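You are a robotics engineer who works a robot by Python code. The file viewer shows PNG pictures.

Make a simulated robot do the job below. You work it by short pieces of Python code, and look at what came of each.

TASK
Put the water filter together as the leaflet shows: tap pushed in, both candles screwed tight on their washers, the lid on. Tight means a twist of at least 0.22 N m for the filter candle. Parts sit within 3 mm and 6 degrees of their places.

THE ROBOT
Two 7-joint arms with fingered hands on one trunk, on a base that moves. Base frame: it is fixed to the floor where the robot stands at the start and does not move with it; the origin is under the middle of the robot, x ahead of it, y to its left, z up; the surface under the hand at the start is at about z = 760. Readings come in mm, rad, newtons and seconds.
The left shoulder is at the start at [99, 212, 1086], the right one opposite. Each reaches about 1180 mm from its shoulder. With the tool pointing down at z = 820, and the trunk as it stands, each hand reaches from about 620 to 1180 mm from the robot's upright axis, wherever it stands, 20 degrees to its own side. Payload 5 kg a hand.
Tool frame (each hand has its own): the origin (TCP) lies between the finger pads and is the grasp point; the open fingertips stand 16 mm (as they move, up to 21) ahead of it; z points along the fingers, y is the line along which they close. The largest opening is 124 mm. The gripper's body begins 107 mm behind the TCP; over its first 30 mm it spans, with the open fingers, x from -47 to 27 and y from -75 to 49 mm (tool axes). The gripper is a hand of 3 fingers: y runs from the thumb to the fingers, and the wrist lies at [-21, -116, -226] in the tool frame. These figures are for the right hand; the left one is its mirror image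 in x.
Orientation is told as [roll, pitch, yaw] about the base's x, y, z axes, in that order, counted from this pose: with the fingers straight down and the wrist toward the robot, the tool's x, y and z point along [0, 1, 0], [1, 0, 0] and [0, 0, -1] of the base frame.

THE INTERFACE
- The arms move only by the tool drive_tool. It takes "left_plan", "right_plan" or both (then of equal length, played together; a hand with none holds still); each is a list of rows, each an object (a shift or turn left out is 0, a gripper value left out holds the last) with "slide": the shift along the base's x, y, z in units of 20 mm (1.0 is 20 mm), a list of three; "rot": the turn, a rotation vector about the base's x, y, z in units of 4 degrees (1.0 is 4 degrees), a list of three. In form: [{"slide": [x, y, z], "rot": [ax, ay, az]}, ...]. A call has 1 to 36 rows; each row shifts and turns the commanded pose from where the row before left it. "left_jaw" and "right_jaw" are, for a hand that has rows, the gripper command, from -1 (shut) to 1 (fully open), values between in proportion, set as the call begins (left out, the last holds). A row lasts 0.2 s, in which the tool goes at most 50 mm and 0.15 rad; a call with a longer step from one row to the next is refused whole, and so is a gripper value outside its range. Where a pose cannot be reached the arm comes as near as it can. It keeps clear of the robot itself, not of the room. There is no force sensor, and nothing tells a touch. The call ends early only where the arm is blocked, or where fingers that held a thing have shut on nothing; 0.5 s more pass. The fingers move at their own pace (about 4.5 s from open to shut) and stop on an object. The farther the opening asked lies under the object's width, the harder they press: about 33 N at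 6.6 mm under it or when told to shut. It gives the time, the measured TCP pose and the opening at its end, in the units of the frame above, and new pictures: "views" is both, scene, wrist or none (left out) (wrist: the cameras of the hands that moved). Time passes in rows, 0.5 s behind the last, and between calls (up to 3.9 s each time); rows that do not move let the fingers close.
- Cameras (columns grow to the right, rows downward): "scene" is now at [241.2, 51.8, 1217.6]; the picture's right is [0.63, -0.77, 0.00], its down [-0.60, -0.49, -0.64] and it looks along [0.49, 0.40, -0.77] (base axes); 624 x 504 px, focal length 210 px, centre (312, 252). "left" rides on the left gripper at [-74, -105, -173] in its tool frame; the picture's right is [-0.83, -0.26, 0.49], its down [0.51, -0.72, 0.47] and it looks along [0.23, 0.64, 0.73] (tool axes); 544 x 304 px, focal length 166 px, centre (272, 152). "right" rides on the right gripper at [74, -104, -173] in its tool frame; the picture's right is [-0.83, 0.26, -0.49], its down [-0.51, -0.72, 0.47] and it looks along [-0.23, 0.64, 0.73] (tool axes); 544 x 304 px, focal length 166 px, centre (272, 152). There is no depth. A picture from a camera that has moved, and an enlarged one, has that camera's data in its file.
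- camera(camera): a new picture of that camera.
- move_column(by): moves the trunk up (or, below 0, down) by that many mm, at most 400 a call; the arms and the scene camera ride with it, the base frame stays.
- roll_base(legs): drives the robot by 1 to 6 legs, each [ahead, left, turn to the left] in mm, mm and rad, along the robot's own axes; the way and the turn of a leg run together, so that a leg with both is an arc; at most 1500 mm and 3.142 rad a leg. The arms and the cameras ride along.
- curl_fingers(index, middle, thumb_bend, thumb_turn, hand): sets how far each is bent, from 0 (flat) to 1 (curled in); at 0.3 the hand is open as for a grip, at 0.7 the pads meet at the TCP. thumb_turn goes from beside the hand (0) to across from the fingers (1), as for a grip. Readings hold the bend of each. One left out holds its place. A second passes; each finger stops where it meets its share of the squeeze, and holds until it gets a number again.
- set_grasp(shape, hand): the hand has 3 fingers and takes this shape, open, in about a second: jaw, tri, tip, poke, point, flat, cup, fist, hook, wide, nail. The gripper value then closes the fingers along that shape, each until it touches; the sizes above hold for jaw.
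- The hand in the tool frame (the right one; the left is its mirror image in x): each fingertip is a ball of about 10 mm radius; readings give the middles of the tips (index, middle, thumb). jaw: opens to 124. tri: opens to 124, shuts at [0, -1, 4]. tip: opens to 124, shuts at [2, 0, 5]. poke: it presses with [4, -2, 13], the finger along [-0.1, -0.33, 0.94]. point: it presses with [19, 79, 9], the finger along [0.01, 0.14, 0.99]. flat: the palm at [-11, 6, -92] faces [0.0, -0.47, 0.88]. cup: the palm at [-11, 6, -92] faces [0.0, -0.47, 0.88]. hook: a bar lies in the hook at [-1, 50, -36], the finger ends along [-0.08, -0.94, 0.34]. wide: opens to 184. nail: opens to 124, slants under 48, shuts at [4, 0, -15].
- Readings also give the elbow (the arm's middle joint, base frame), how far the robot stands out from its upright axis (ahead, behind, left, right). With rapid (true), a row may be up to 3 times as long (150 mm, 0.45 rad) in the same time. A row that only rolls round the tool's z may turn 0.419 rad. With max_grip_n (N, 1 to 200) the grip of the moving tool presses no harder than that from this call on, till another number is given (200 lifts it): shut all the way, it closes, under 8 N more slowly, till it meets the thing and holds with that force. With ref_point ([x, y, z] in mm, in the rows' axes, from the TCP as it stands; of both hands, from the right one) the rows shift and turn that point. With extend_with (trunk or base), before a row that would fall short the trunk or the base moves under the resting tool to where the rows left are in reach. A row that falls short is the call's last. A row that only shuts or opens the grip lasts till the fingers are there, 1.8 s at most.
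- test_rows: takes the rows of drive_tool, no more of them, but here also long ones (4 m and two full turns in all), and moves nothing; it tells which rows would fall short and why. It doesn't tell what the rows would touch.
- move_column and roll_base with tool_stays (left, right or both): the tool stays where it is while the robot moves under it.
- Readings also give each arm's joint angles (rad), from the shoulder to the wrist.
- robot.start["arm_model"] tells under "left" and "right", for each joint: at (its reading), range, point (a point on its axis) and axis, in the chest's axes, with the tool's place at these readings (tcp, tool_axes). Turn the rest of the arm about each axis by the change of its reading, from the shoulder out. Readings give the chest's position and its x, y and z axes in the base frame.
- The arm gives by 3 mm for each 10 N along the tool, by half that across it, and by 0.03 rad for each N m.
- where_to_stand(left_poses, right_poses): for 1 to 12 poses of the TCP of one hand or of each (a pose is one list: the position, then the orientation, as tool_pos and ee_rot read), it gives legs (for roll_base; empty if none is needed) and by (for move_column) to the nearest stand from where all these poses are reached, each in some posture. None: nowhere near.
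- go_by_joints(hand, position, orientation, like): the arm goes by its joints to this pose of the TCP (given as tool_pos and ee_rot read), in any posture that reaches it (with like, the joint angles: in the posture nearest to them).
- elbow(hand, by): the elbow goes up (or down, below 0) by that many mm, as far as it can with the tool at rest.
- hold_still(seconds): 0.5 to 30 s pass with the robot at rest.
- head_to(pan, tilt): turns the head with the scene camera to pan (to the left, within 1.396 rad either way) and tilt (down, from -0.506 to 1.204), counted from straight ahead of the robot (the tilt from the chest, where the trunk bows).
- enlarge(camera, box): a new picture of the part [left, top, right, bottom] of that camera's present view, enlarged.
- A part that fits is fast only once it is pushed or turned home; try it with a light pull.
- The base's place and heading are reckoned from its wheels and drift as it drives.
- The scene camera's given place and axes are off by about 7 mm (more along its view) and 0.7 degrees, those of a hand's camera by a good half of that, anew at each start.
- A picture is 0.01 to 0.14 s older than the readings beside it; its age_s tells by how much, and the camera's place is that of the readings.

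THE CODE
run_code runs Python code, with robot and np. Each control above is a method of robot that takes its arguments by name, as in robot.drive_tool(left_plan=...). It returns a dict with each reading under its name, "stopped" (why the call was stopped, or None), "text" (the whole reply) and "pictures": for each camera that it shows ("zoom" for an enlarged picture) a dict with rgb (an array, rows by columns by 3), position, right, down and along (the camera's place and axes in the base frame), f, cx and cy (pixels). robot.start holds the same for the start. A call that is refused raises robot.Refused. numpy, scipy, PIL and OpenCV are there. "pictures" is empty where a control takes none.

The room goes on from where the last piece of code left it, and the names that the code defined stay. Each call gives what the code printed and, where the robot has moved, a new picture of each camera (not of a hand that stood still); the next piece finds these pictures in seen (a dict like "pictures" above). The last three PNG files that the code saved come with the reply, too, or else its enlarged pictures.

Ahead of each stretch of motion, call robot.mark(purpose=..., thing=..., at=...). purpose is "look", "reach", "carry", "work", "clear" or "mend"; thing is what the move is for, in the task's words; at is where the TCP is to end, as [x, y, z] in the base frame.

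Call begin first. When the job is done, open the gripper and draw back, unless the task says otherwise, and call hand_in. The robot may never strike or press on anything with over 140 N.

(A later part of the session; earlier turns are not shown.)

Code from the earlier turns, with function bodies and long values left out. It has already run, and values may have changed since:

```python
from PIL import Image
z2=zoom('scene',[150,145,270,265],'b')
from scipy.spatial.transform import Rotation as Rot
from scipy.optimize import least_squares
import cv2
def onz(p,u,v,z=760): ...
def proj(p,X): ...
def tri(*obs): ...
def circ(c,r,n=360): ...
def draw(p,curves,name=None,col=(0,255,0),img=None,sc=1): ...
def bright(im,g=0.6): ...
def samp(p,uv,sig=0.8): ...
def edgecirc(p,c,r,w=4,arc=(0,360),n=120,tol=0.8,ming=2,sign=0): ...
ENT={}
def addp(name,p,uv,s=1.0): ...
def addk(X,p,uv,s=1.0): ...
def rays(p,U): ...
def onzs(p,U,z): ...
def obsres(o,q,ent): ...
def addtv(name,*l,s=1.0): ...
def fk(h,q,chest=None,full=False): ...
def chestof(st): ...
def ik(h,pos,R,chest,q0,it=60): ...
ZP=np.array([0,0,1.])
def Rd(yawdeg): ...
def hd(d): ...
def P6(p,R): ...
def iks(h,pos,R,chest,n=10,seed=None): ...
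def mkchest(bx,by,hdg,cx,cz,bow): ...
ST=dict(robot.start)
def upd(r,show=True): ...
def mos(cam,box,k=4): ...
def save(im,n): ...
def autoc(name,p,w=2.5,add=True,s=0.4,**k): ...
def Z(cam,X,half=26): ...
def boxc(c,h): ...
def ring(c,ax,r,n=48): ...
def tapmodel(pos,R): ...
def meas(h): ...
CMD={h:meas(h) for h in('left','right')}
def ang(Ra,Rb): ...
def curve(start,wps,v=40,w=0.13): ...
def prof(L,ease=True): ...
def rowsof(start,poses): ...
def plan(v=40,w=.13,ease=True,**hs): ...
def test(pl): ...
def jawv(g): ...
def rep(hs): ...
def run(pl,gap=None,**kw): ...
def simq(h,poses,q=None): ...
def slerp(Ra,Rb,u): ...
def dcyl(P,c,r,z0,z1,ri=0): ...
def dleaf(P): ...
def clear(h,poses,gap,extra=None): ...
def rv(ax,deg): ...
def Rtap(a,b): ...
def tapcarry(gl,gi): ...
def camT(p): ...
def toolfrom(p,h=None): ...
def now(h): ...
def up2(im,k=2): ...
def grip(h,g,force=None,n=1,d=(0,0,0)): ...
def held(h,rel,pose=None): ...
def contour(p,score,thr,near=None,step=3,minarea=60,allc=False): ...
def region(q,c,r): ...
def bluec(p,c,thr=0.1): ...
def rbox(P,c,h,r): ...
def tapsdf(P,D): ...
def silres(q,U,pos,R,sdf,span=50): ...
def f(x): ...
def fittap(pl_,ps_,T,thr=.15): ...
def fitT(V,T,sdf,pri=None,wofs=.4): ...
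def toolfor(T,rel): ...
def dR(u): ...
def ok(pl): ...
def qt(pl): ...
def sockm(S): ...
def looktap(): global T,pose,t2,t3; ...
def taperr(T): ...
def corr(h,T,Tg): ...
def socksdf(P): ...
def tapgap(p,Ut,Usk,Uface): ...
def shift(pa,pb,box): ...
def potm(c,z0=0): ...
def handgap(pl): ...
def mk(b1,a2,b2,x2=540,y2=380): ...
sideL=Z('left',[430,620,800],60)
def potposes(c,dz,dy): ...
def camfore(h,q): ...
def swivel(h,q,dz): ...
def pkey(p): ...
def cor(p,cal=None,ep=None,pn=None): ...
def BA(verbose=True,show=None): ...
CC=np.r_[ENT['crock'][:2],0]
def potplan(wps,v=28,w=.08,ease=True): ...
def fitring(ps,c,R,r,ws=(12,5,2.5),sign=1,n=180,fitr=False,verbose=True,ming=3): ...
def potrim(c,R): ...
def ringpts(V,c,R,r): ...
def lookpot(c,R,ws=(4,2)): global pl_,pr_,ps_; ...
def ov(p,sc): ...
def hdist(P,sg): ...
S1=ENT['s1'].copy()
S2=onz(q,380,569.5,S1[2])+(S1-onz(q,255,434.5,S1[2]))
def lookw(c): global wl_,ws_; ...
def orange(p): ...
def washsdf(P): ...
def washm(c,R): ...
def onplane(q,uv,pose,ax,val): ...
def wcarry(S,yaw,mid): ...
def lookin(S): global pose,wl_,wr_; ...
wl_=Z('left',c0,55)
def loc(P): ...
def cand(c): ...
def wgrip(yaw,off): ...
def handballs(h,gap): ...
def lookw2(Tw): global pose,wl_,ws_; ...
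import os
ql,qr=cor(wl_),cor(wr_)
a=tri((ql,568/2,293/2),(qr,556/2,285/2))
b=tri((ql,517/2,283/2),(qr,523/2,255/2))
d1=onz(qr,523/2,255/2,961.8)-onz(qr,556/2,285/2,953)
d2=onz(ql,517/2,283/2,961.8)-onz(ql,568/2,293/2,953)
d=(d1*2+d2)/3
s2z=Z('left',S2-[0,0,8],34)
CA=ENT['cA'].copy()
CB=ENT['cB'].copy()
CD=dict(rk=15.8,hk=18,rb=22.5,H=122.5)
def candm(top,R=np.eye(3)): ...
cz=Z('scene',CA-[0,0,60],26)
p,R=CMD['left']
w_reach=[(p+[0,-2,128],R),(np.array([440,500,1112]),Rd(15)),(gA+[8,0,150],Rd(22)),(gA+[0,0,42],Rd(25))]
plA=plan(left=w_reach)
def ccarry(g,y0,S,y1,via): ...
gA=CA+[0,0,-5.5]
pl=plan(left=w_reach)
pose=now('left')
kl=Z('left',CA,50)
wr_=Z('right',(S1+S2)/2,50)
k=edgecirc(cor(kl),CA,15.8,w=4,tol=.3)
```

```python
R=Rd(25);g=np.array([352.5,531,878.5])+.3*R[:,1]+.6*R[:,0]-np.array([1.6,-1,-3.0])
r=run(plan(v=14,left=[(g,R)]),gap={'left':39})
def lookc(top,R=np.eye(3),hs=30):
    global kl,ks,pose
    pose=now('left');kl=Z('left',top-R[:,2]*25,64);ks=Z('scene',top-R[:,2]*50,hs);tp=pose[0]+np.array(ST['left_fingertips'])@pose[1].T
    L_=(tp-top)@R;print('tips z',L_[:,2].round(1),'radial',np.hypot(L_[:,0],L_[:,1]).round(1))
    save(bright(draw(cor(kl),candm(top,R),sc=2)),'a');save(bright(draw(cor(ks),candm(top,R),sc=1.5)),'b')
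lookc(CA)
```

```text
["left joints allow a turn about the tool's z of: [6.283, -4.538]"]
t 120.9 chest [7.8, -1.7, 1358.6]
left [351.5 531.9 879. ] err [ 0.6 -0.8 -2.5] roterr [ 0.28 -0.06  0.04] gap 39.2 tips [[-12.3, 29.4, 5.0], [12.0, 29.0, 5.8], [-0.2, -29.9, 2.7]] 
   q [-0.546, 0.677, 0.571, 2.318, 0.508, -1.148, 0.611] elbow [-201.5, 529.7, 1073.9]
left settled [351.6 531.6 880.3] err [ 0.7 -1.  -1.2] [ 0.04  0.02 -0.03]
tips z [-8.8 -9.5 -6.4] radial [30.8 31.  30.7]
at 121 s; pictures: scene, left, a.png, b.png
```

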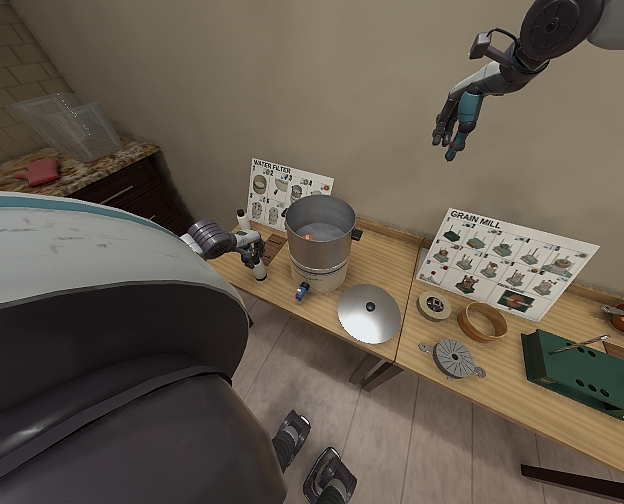

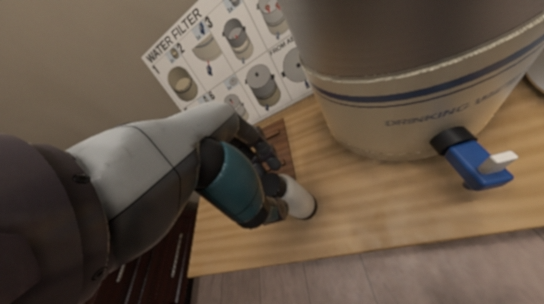

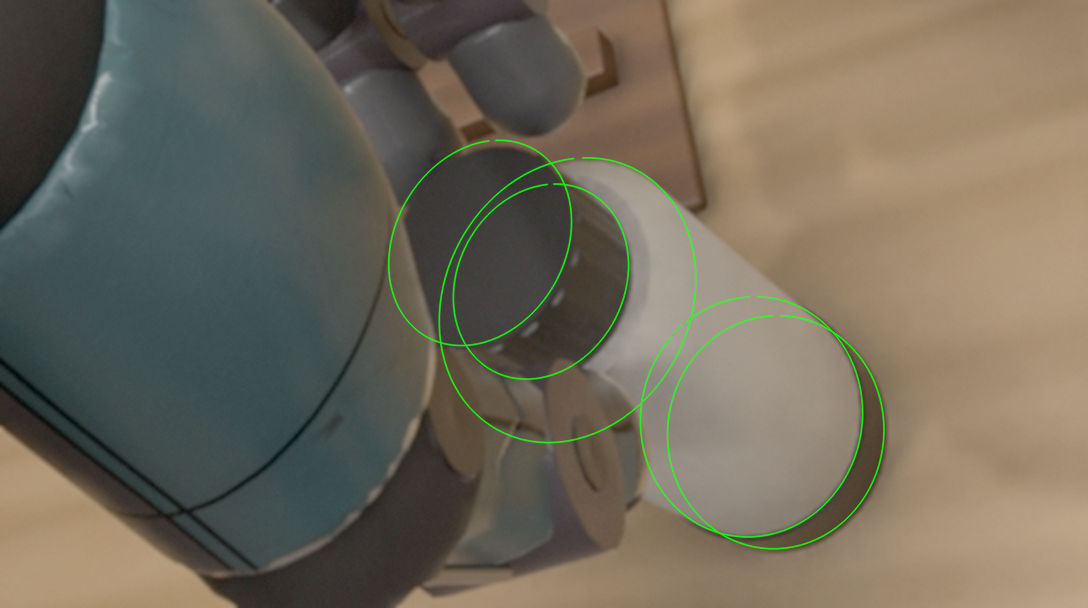

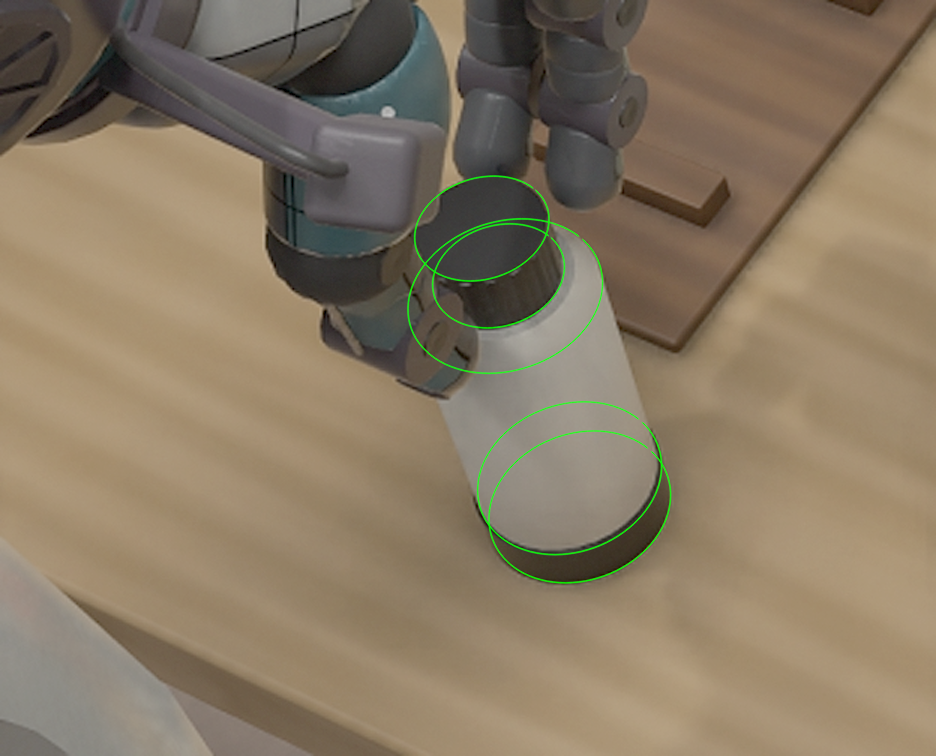

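```python
r=grip('left',20.5,25,n=4,d=(0,0,-2));lookc(CA)
```

```text
["left joints allow a turn about the tool's z of: [6.283, -4.712]"]
t 123.2 chest [8.0, -1.6, 1358.6]
left [351.3 531.7 878.5] err [ 0.4 -1.  -1. ] roterr [ 0.28 -0.06  0.04] gap 23.1 tips [[-12.5, 19.8, 5.2], [12.9, 20.1, 5.3], [-0.2, -22.9, 2.9]] 
   q [-0.545, 0.675, 0.569, 2.316, 0.504, -1.145, 0.609] elbow [-205.5, 528.3, 1072.5]
left settled [351.4 531.3 878.1] err [ 0.5 -1.4 -1.4] [ 0.09  0.08 -0.06]
tips z [-11.2 -11.2  -8.8] radial [22.2 23.3 24. ]
at 123 s; pictures: scene, left, a.png, b.png
```

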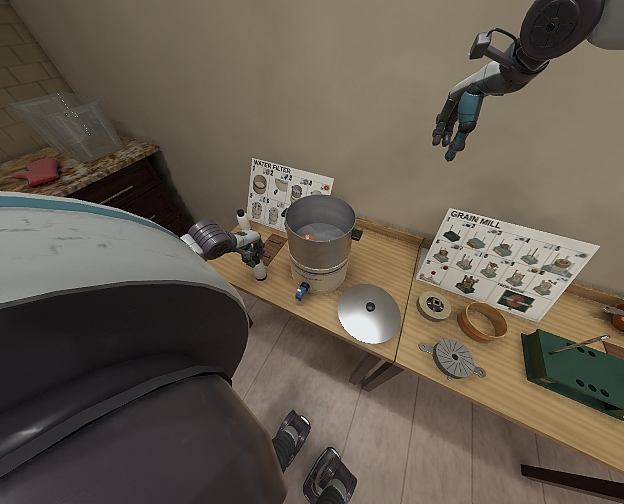

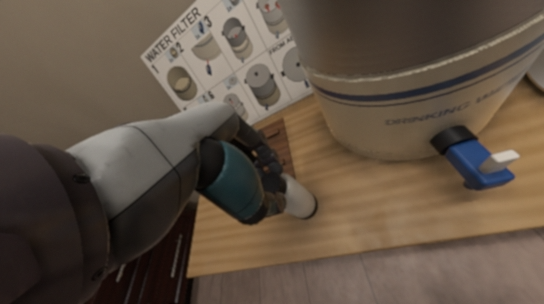

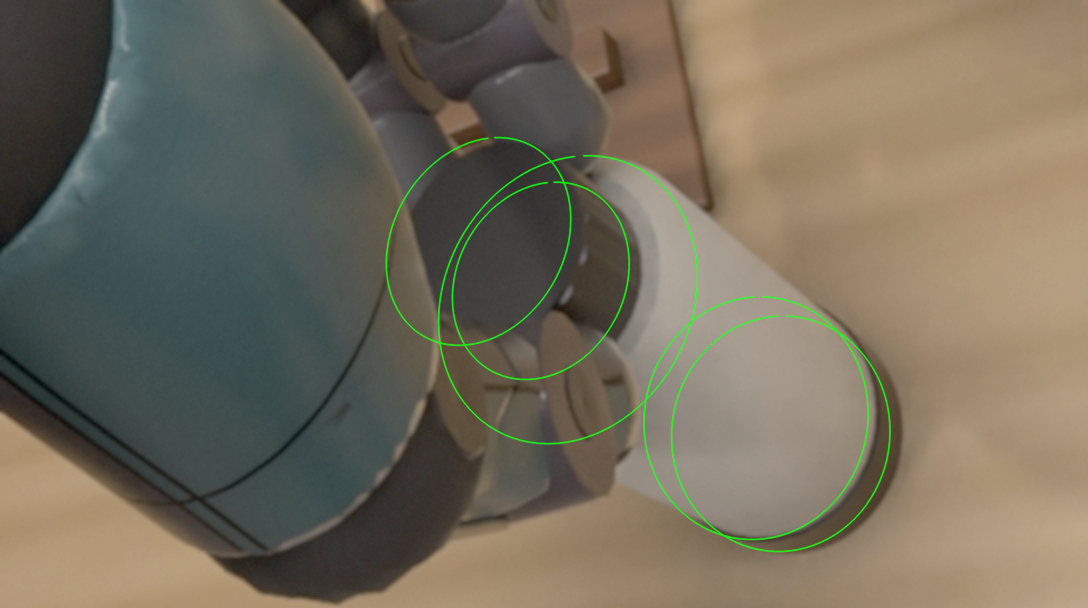

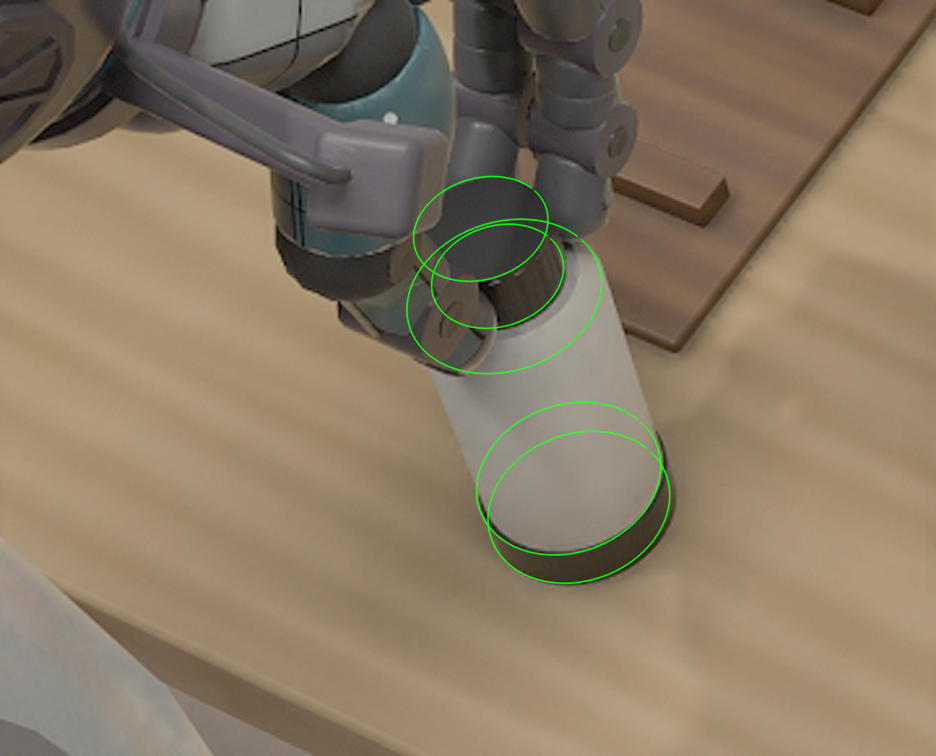

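```python
def candedges(q,top,R,rings):
    o=R.T@(q['position']-top);az=np.arctan2(o[1],o[0]);d=np.hypot(o[0],o[1]);P=[];Tn=[];sg=[]
    for s in(-1,1):
        a=az+s*np.arccos(CD['rb']/d)
        for z in np.linspace(-34,-102,16): P.append([CD['rb']*np.cos(a),CD['rb']*np.sin(a),z]);Tn.append([0,0,1.])
    for z,r_,a0,a1 in rings:
        for a in az+np.radians(np.linspace(a0,a1,22)): P.append([r_*np.cos(a),r_*np.sin(a),-z]);Tn.append([-np.sin(a),np.cos(a),0])
    return np.array(P),np.array(Tn)
RINGS=[(19.3,16.2,-65,65),(108.5,23.8,-65,65),(122,24.3,-70,70)]
def occl(q,X,pose_):
    o=q['position'];B,r_=handballs('left',24);B=B@pose_[1].T+pose_[0];d=X-o;L=np.linalg.norm(d,axis=1);d=d/L[:,None]
    t=d@(B-o).T;dist=np.sqrt(np.maximum(0,((B-o)**2).sum(1)[None]-t**2));m=((dist<r_[None]+1)&(t>45)&(t<L[:,None])).any(1)
    if np.linalg.norm(X.mean(0)[:2]-CC[:2])<110 and o[2]>1069:
        Y=o+d*((1069-o[2])/d[:,2])[:,None];m|=(X[:,2]<1069)&(np.linalg.norm(Y[:,:2]-CC[:2],axis=1)>105.5)
    return m
def fitcand(ps,top,R,offs=None,ws=(4,2.5,1.2),wo=.6,zpri=None):
    offs=offs or [np.zeros(3)]*len(ps);x=np.zeros(5+3*len(ps));R0=R;top0=np.array(top,float)
    def un(x): return top0+x[:3],Rot.from_rotvec([x[3]/60,x[4]/60,0]).as_matrix()@R0
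    for w in ws:
        top,R=un(x);M=[]
        for i,p in enumerate(ps):
            q=cor(p);q['position']=q['position']-offs[i];P,Tn=candedges(q,top,R,RINGS);X=P@R.T+top+x[5+3*i:8+3*i];uv=proj(q,X);t2_=proj(q,X+Tn@R.T*.1)-uv;nn=np.stack([t2_[:,1],-t2_[:,0]],1);nn/=np.linalg.norm(nn,axis=1)[:,None]
            sc=q['f']/((X-q['position'])@q['along']);ss=np.linspace(-w,w,61);U=uv[:,None]+nn[:,None]*(ss[None]*sc[:,None])[...,None]
            v=np.sqrt(samp(p,U,1.2));g=np.linalg.norm(np.gradient(v,axis=1),axis=-1)/(2*w/60);k=g.argmax(1);j=np.arange(len(k));H,W=p['rgb'].shape[:2];U=U[j,k]
            okk=(k>1)&(k<59)&(g[j,k]>.6)&(U[:,0]>2)&(U[:,0]<W-2)&(U[:,1]>2)&(U[:,1]<H-2)&~occl(q,X,pose)
            M.append((q,P[okk],U[okk],nn[okk],sc[okk]))
        def f(x):
            top,R=un(x);r=np.concatenate([((proj(q,P@R.T+top+x[5+3*i:8+3*i])-U)*nn).sum(1)/sc for i,(q,P,U,nn,sc) in enumerate(M)])/.4
            return np.r_[np.sign(r)*np.sqrt(np.log1p(r*r)),x[5:]*wo,[] if zpri is None else [(top[2]-zpri)/1.0]]
        s=least_squares(f,x);x=s.x
    top,R=un(x);sd=np.sqrt(np.diag(np.linalg.pinv(s.jac.T@s.jac)))
    print('top',top.round(1),'base',(top-R[:,2]*122.5).round(1),'axis deg',np.degrees(R[:2,2]).round(2),[len(m[1]) for m in M],'med',(np.median(abs(s.fun))*.4).round(2),'offs',x[5:].round(1),'sd',sd[:5].round(1))
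    ims=[]
    for i,(q,P,U,nn,sc) in enumerate(M):
        im=bright(draw(q,candm(top+x[5+3*i:8+3*i],R)),.7)
        for u in U: cv2.circle(im,tuple(np.round(u-.5).astype(int)),1,(255,0,0),-1)
        ims.append(cv2.resize(im,None,fx=504/im.shape[0],fy=504/im.shape[0],interpolation=cv2.INTER_CUBIC))
    Wd=max(im.shape[1] for im in ims);save(np.vstack([np.pad(im,((0,0),(0,Wd-im.shape[1]),(0,0))) for im in ims]),'c')
    return top,R
robot.mark(purpose='carry',thing='filter candle',at=[float(S1[0]),float(S1[1]),1065.])
p,R=CMD['left'];r=run(plan(v=12,left=[(p+[1,1,40],R)]));lookc(CA+[2,0,40]);os.remove('a.png');os.remove('b.png')
Tc=fitcand([ks,kl],CA+[2,0,40],np.eye(3))
```

```text
["left joints allow a turn about the tool's z of: [4.189, -1.047]"]
t 124.8 chest [8.9, -0.1, 1357.4]
left [353.1 532.2 919.2] err [ 1.2 -1.5 -0.3] roterr [0.23 0.05 0.04] gap 23.6 tips [[-11.8, 19.2, 5.1], [11.9, 20.2, 4.2], [-0.2, -22.9, 2.9]] 
   q [-0.557, 0.712, 0.646, 2.37, 0.574, -1.215, 0.623] elbow [-198.3, 539.8, 1088.4]
left settled [351.6 530.7 918.2] err [-0.3 -2.9 -1.3] [ 0.08  0.18 -0.06]
tips z [-11.  -10.1  -8.7] radial [19.6 21.4 25.9]
top [352.7 529.1 926.1] base [353.4 527.8 803.6] axis deg [-0.31  0.61] [87, 80] med 0.15 offs [ 0.3  0.3  1.1 -0.3 -0.3 -1.1] sd [1.3 1.4 1.6 0.1 0.1]
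at 125 s; pictures: scene, left, c.png
```

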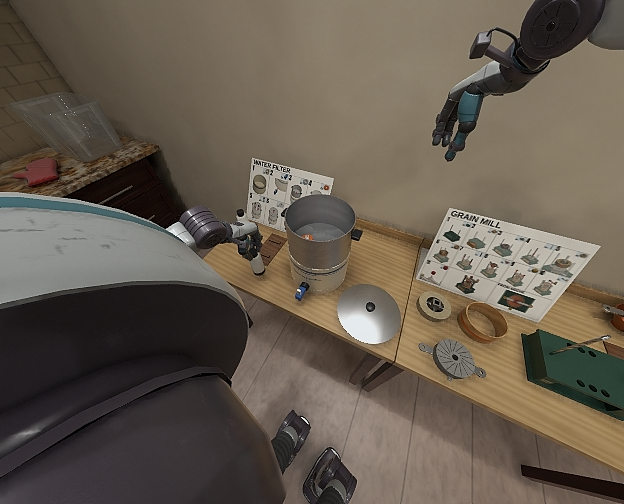

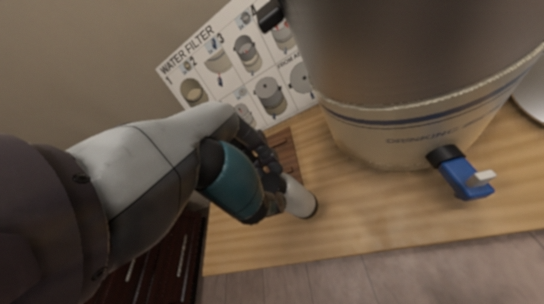

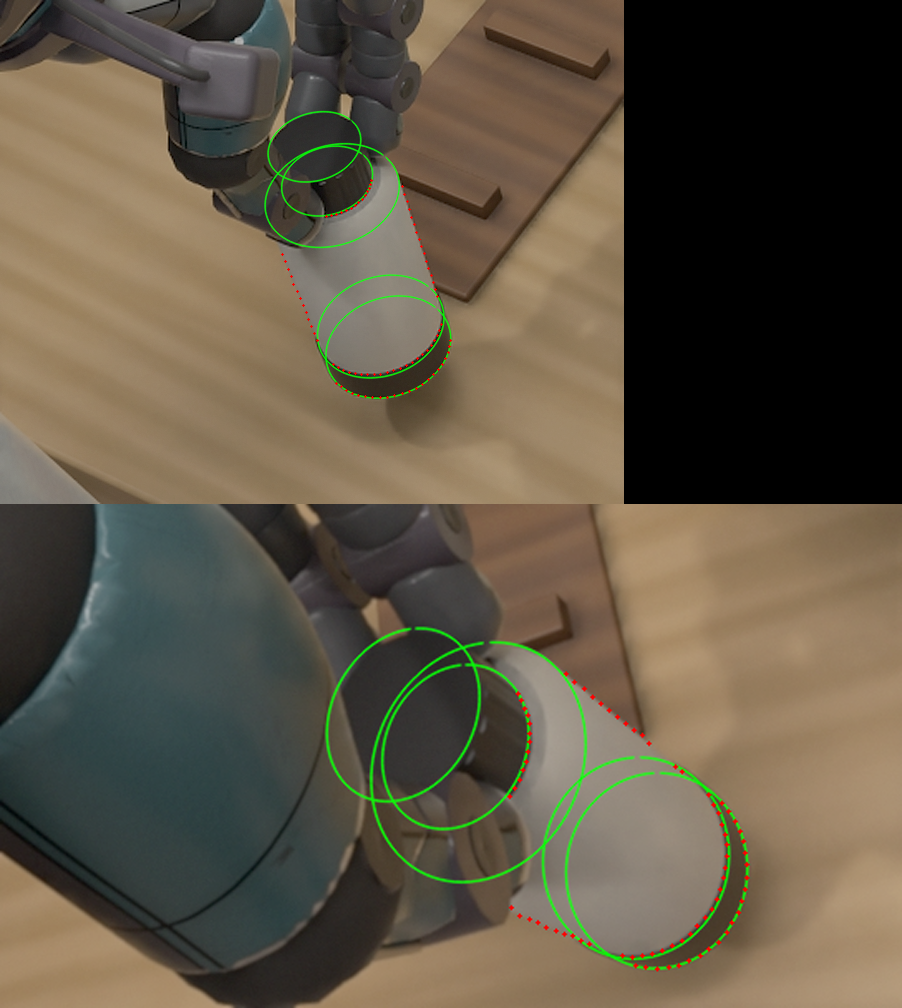

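```python
RINGS[1]=(107.7,23.8,-65,65)
crel=(np.array([-1.3,0,-6.8]),pose[1].T@Tc[1])
def ctool(base,yaw,crel):
    R=Rd(yaw);a=(R@crel[1])[:,2];R=Rot.align_vectors([ZP],[a])[0].as_matrix()@R;return base+[0,0,122.5]-R@crel[0],R
candx=[([0,0,z],25) for z in(35,55,75,92)]+[([17*np.cos(a),17*np.sin(a),109],8) for a in np.linspace(0,6.28,9)]
gS,RS=ctool(S1+[0,0,5],100,crel)
wps=[(np.array([420,545,1160.]),Rd(50)),(np.array([S1[0]-25,S1[1]+60,1212]),Rd(80)),(gS+[0,2,90],Rd(97)),(gS,RS)]
pl=plan(v=34,left=wps);clear('left',pl['left'],24,candx);tq=qt(pl);print(tq,len(pl['left']),handgap({'left':pl['left'],'right':[CMD['right']]*50}))
def lookseat(S,S_other=None):
    global pose,kl,ks,kr,Tc
    pose=now('left');T=held('left',crel,pose);kl=Z('left',S+[0,0,50],75);ks=Z('scene',S+[0,0,60],36);kr=Z('right',S+[0,0,30],75)
    save(bright(up2(kr['rgb']),.8),'a');save(bright(up2(kl['rgb']),.7),'b')
    Tc=fitcand([kr,ks,kl],T[0],Rot.align_vectors([T[1][:,2]],[ZP])[0].as_matrix())
if 'every' in tq: r=run(pl);lookseat(S1)
```

```text
left clearance {'crock': (27, 'row', 18, 'ball', 31), 'cA': (-43, 'row', 0, 'ball', 26), 'pot': (16, 'row', 13, 'ball', 29), 'table': (57, 'row', 0, 'ball', 26), 'board': (59, 'row', 0, 'ball', 29)}
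every row is in reach 19 118.88909428230707
["left joints allow a turn about the tool's z of: [5.585, -0.524]"]
t 129.2 chest [7.5, 0.7, 1358.3]
left [ 516.1  412.4 1073. ] err [-0.6  1.4 -0.7] roterr [0.06 0.21 0.32] gap 24.7 tips [[-11.8, 19.2, 5.1], [13.3, 19.8, 3.3], [0.3, -21.9, 3.3]] 
   q [-0.623, 2.21, 0.543, 2.15, 1.477, -1.62, 2.77] elbow [273.9, 583.6, 1529.5]
left settled [ 515.5  410.4 1073.7] err [-1.2 -0.7  0. ] [-0.09 -0.02  0.26]
top [ 516.9  411.4 1081.2] base [517.1 410.9 958.7] axis deg [-0.07  0.22] [68, 64, 79] med 0.16 offs [ 1.   0.8  1.4 -1.5  0.4 -0.9  0.5 -1.2 -0.5] sd [1.  1.1 1.2 0.1 0.1]
at 129 s; pictures: scene, left, a.png, b.png, c.png
```

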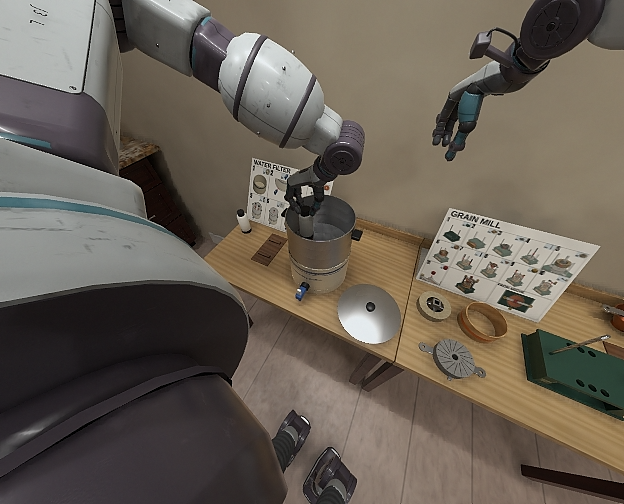

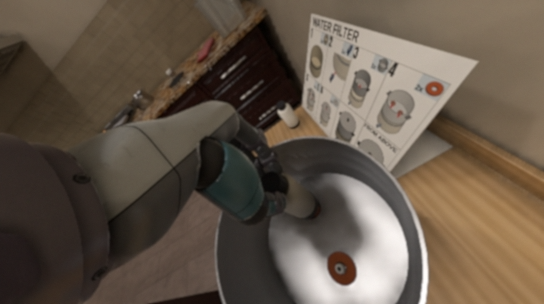

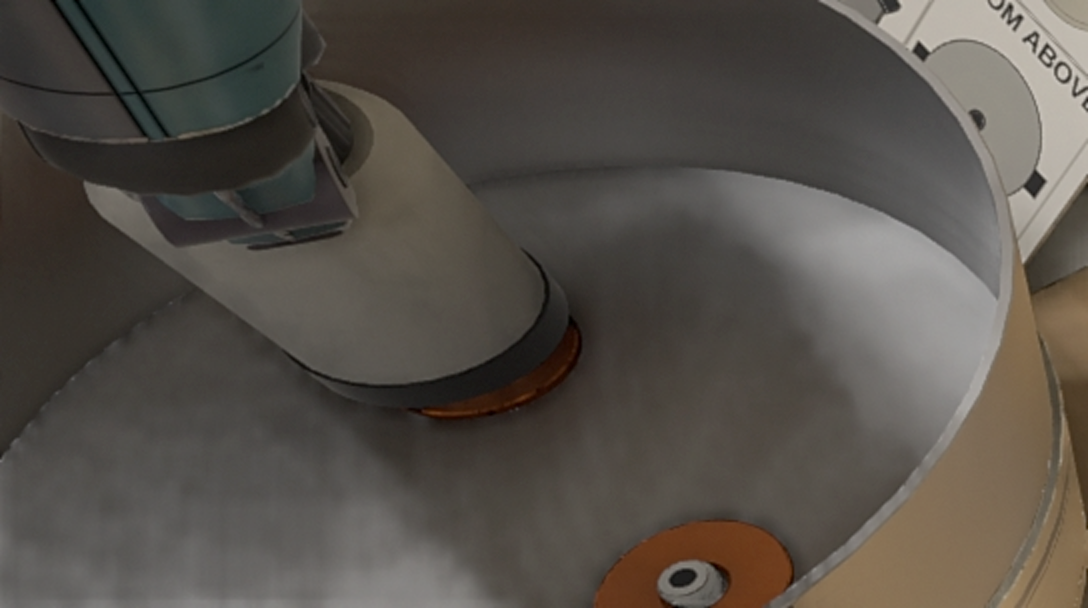

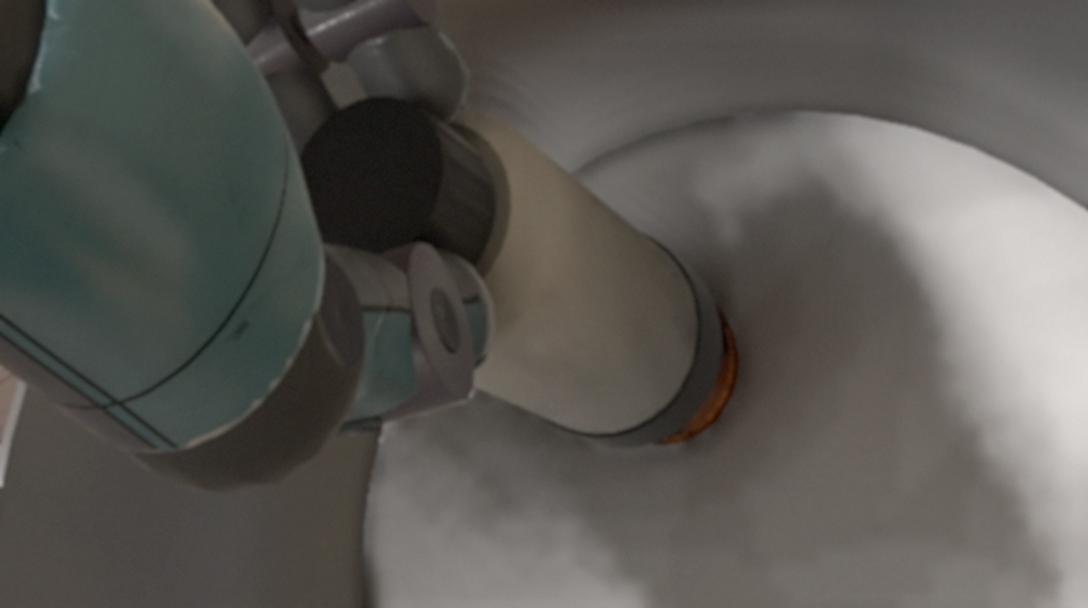

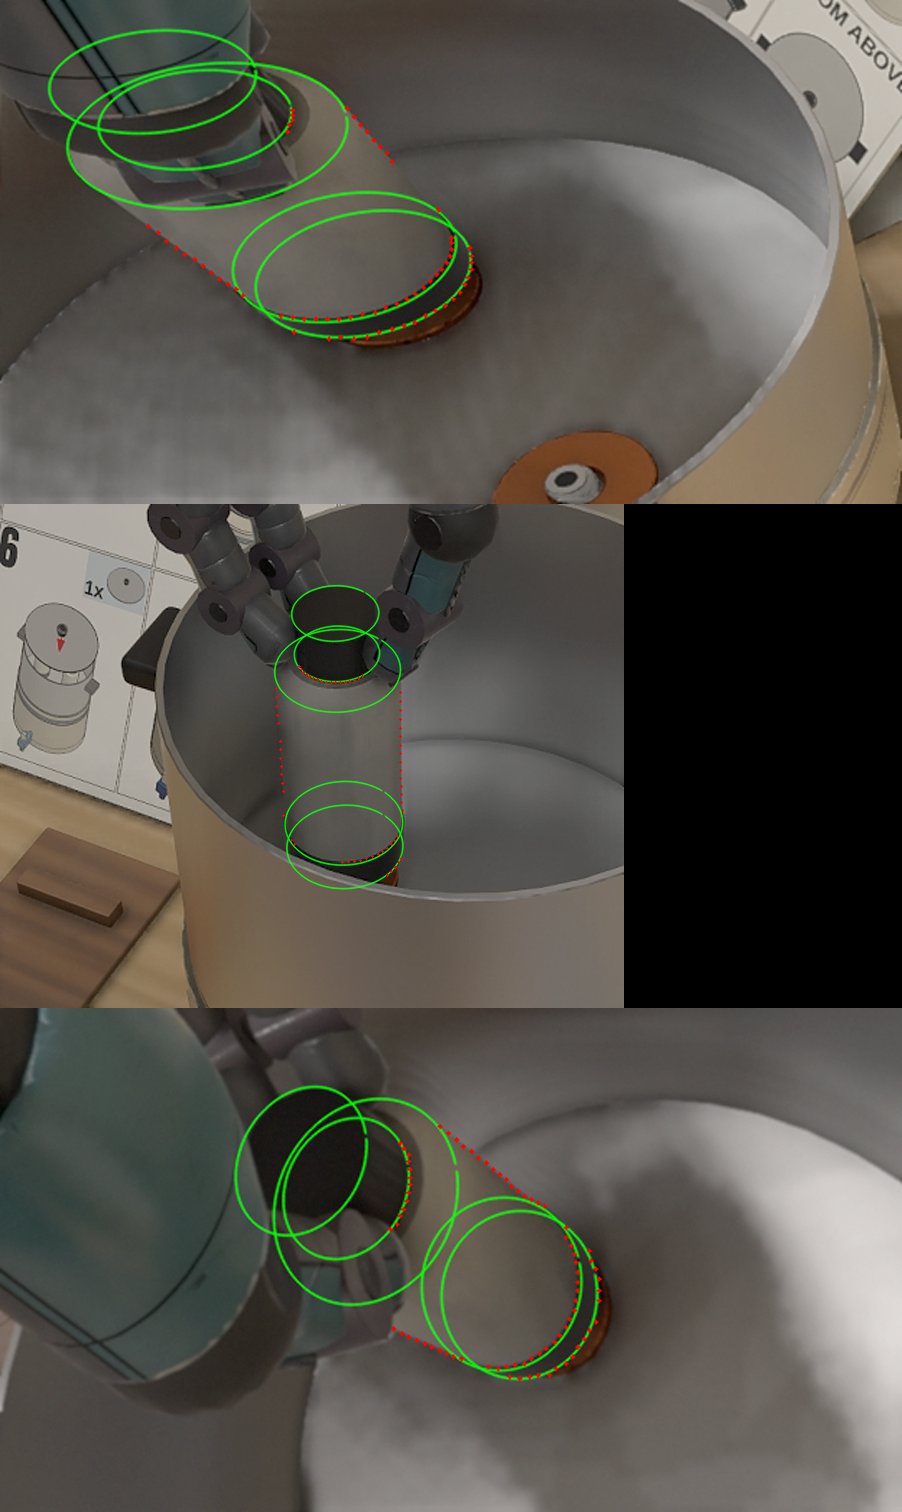

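```python
PR=ENT['pot1'].copy()
def regoff(cam,wS=None):
    out=[]
    if wS is not None and cam!='scene':
        p=Z(cam,wS-[0,0,13],40);U,x,sd=edgecirc(cor(orange(p)),wS-[0,0,14],21,w=5,tol=.5,sign=-1);out.append((len(U),np.r_[x[:2]-wS[:2],0],x[2]))
    p=Z(cam,PR[:3],{'scene':48,'right':120,'left':200}[cam]);U,x,sd=edgecirc(cor(p),PR[:3],PR[3],w=4,sign=1,tol=.5);out.append((len(U),np.r_[x[:2]-PR[:2],0],x[2]))
    print(cam,[(a,b.round(1),round(c_,1)) for a,b,c_ in out]);return out
o_s=regoff('scene');o_r=regoff('right',S2);o_l=regoff('left',S2)
off_r=onz(cor(kr),683/2,578/2,953)-S2;print(off_r)
Tc=fitcand([kr,ks,kl],*Tc,offs=[off_r,o_s[0][1],o_l[0][1]],ws=(3,1.5),wo=1.5)
```

```text
scene [(89, array([0.3, 0.4, 0. ]), np.float64(109.6))]
right [(96, array([1.1, 2.3, 0. ]), np.float64(21.2)), (47, array([1.1, 2.1, 0. ]), np.float64(109.2))]
left [(120, array([ 0.9, -1.1,  0. ]), np.float64(20.9)), (54, array([ 0.8, -1.7,  0. ]), np.float64(108.9))]
[1.045 1.946 0.008]
top [ 516.1  411.6 1080.3] base [516.3 410.9 957.8] axis deg [-0.08  0.3 ] [68, 64, 82] med 0.16 offs [ 0.3 -0.1  0.4 -0.6  0.1 -0.4  0.3 -0.1  0. ] sd [0.4 0.5 0.6 0.1 0.1]
at 129 s; pictures: c.png
```

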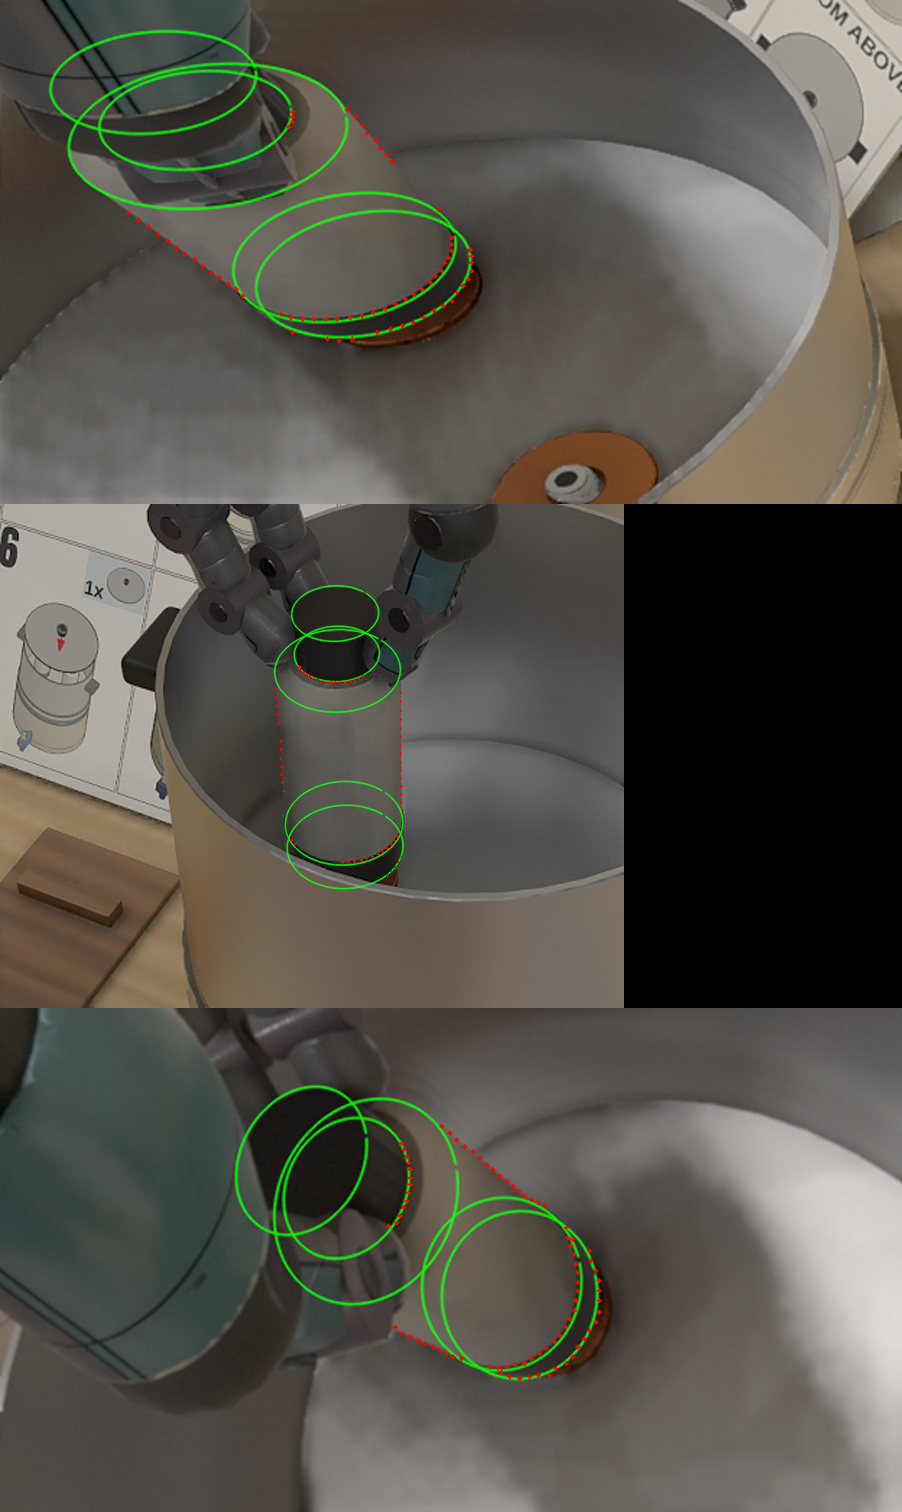

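```python
def seat(S,wS=None,pics=True):
    global pose,kl,ks,kr,Tc
    pose=now('left');T=held('left',crel,pose);kl=Z('left',S+[0,0,50],75);ks=Z('scene',S+[0,0,60],36);kr=Z('right',S+[0,0,30],75)
    ps=[];offs=[]
    for p in(kr,ks,kl):
        if p['cam']=='left' and p['rgb'].mean()<35: continue
        o=max(regoff(p['cam'],wS),key=lambda a:a[0]);ps.append(p);offs.append(o[1] if o[0]>25 else np.zeros(3))
    Tc=fitcand(ps,T[0],Rot.align_vectors([T[1][:,2]],[ZP])[0].as_matrix(),offs=offs,wo=1.2);print('base-stud',(Tc[0]-Tc[1][:,2]*122.5-S).round(1),'top in tool',(pose[1].T@(Tc[0]-pose[0])).round(1))
    im=np.array(Image.open('c.png'));save(cv2.resize(im,None,fx=.6,fy=.6,interpolation=cv2.INTER_AREA),'c')
p,R=CMD['left'];p=p+[1.6,.2,0]
r=run({'left':[(p-[0,0,z],R) for z in(1.5,3.5,5.5,8,10.5)]});seat(S1,S2)
```

```text
["left joints allow a turn about the tool's z of: [5.585, -0.524]"]
t 130.5 chest [7.6, 0.6, 1358.2]
left [ 521.1  411.8 1062.5] err [ 2.8  0.6 -0.7] roterr [0.05 0.27 0.32] gap 24.7 tips [[-11.8, 19.2, 5.1], [13.3, 19.8, 3.3], [0.3, -21.9, 3.3]] 
   q [-0.646, 2.222, 0.543, 2.138, 1.47, -1.604, 2.777] elbow [281.1, 581.9, 1521.7]
left settled [ 519.8  409.4 1063.2] err [ 1.5 -1.9 -0.1] [0.1  0.05 0.26]
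right [(95, array([1.2, 2.2, 0. ]), np.float64(21.2)), (40, array([1.4, 2. , 0. ]), np.float64(109.2))]
scene [(88, array([0.2, 0.3, 0. ]), np.float64(109.5))]
left [(120, array([ 2.4, -0.5,  0. ]), np.float64(20.8)), (48, array([ 2.3, -1.4,  0. ]), np.float64(108.5))]
top [ 519.2  410.1 1070.1] base [517.9 409.9 947.6] axis deg [0.58 0.1 ] [54, 52, 68] med 0.13 offs [ 0.3 -0.1  0.4 -0.4  0.3 -0.1  0.1 -0.2 -0.3] sd [0.5 0.6 0.8 0.1 0.1]
base-stud [-0.1 -1.4 -5.4] top in tool [ 0.6  0.9 -7. ]
at 131 s; pictures: scene, left, c.png
```

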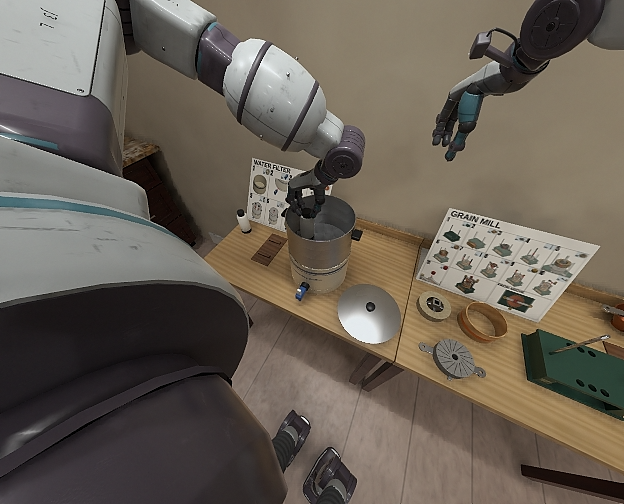

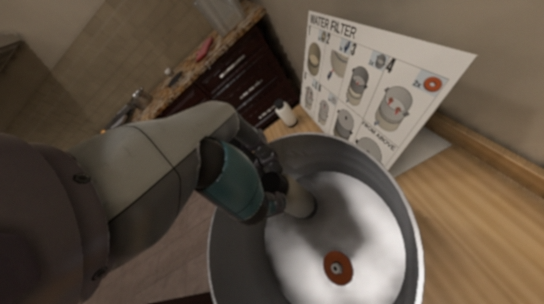

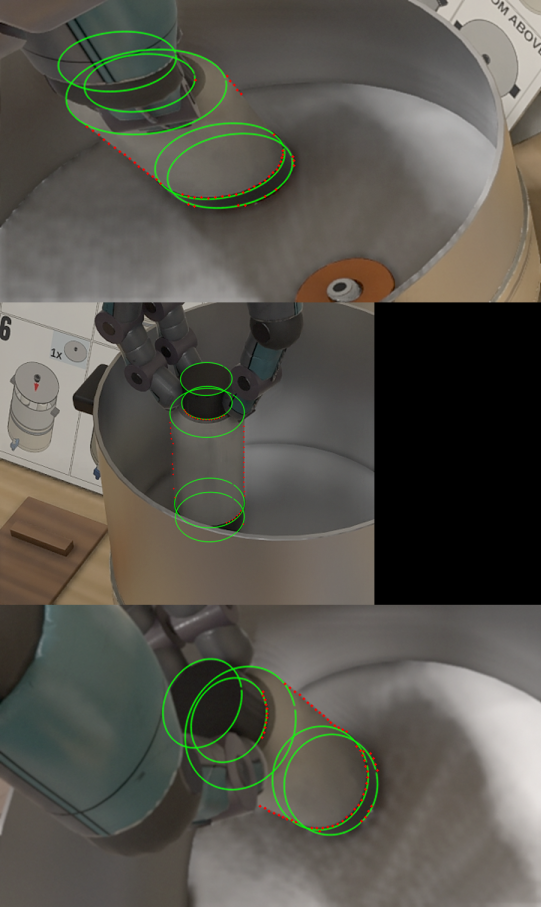

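```python
p,R=CMD['left'];p=p+[-.8,.8,0]
r=run({'left':[(p-[0,0,z],R) for z in(1.5,3.2,5)]});seat(S1,S2)
```

```text
["left joints allow a turn about the tool's z of: [2.618, -0.524]"]
t 131.5 chest [6.2, -1.3, 1359.0]
left [ 519.3  411.1 1061.8] err [ 1.8 -0.9  3.6] roterr [0.2  0.12 0.21] gap 24.9 tips [[-12.7, 19.8, 4.0], [13.3, 19.8, 3.3], [0.5, -22.6, 3.4]] 
   q [-0.648, 2.222, 0.539, 2.14, 1.463, -1.6, 2.78] elbow [281.1, 581.9, 1521.7]
left settled [ 518.5  409.4 1060. ] err [ 1.1 -2.7  1.8] [ 0.1  -0.09  0.12]
right [(96, array([0.9, 1.9, 0. ]), np.float64(21.1)), (41, array([1.1, 1.5, 0. ]), np.float64(108.9))]
scene [(83, array([0.5, 0.6, 0. ]), np.float64(109.5))]
left [(120, array([ 2.6, -0.7,  0. ]), np.float64(20.7)), (40, array([ 2.5, -2. ,  0. ]), np.float64(108.1))]
top [ 517.8  410.1 1068.1] base [518.1 410.4 945.6] axis deg [-0.13 -0.13] [53, 45, 75] med 0.13 offs [ 0.1  0.   0.4 -0.1  0.3  0.4 -0.  -0.3 -0.8] sd [0.5 0.6 0.8 0.1 0.1]
base-stud [ 0.1 -0.9 -7.4] top in tool [ 0.7  0.9 -8.1]
at 132 s; pictures: scene, c.png
```

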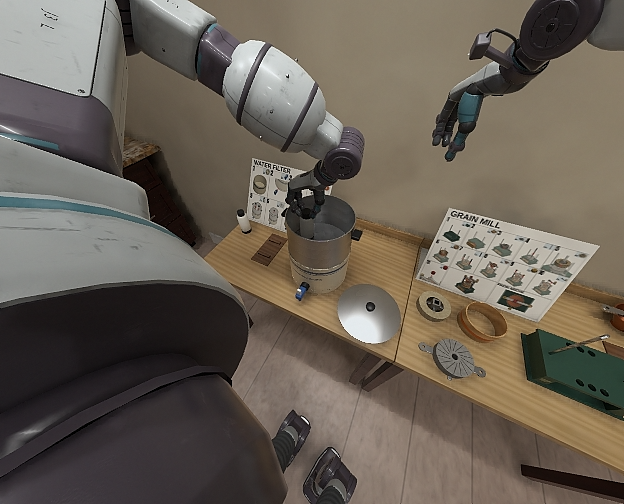

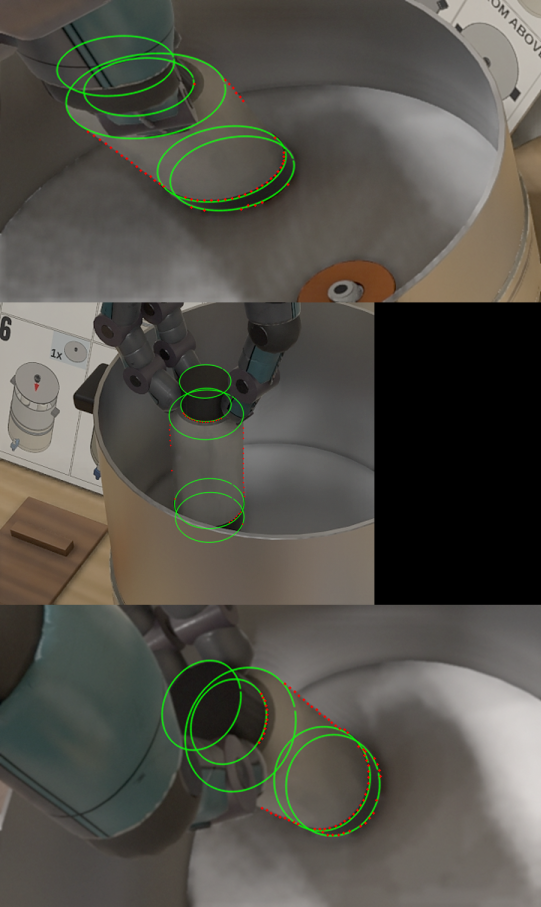

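```python
YAW=100.
def knobpic():
    q=robot.enlarge(camera='left',box=[240,160,330,211])['pictures']['zoom'];return bright(q['rgb'],.5)
KP=[knobpic()]
def ktop(S):
    p=Z('scene',S+[0,0,105],18);return p
def turn(dy,dz,xy=None,step=8.):
    global YAW
    p,R=CMD['left'];n=int(np.ceil(abs(dy)/step));pe=np.array([*(p[:2] if xy is None else xy),p[2]+dz]);Re=Rd(YAW)
    ps=[(p+(pe-p)*i/n,rv(ZP,dy*i/n)@slerp(R,Re,i/n)) for i in range(1,n+1)];tq=qt({'left':ps});print(tq)
    if 'every' not in tq: return None
    r=run({'left':ps});YAW+=dy;print('yaw',YAW,'cam/forearm',camfore('left',ST['left_joint angles'])[:2]);KP.append(knobpic());save(np.vstack(KP[-3:]),'k');return r
robot.mark(purpose='work',thing='filter candle',at=[518.,411.,1054.])
r=turn(-96,-.8,(517.7,411.4));seat(S1,S2)
```

```text
every row is in reach
["left joints allow a turn about the tool's z of: [0.524, -2.094]"]
t 134.6 chest [8.2, -0.0, 1356.2]
left [ 517.4  411.8 1061.8] err [-0.3  0.4  4.4] roterr [ 0.09 -0.4   0.18] gap 25.1 tips [[-12.0, 18.4, 4.2], [13.3, 19.8, 3.3], [0.3, -23.0, 2.0]] 
   q [0.106, 1.789, -0.169, 2.323, 0.883, -0.841, 1.176] elbow [74.9, 680.3, 1444.8]
yaw 4.0 cam/forearm (-92, 60)
left settled [ 517.9  410.9 1061.7] err [ 0.2 -0.5  4.3] [ 0.18 -0.39 -0.02]
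right [(93, array([2.1, 0.7, 0. ]), np.float64(20.9)), (54, array([1.7, 0.7, 0. ]), np.float64(109.5))]
scene [(89, array([0.4, 0.6, 0. ]), np.float64(109.5))]
left [(120, array([-0.2, -1.1,  0. ]), np.float64(21.2)), (67, array([-0. , -1.2,  0. ]), np.float64(109.4))]
top [ 517.6  410.4 1069.1] base [517.9 410.  946.6] axis deg [-0.15  0.19] [79, 38, 68] med 0.16 offs [ 0.6 -0.4  0.3 -0.4  0.  -0.7 -0.2  0.4  0.4] sd [0.6 0.6 0.8 0.1 0.1]
base-stud [-0.2 -1.3 -6.4] top in tool [-0.4 -0.3 -7.3]
at 135 s; pictures: scene, left, k.png, c.png
```

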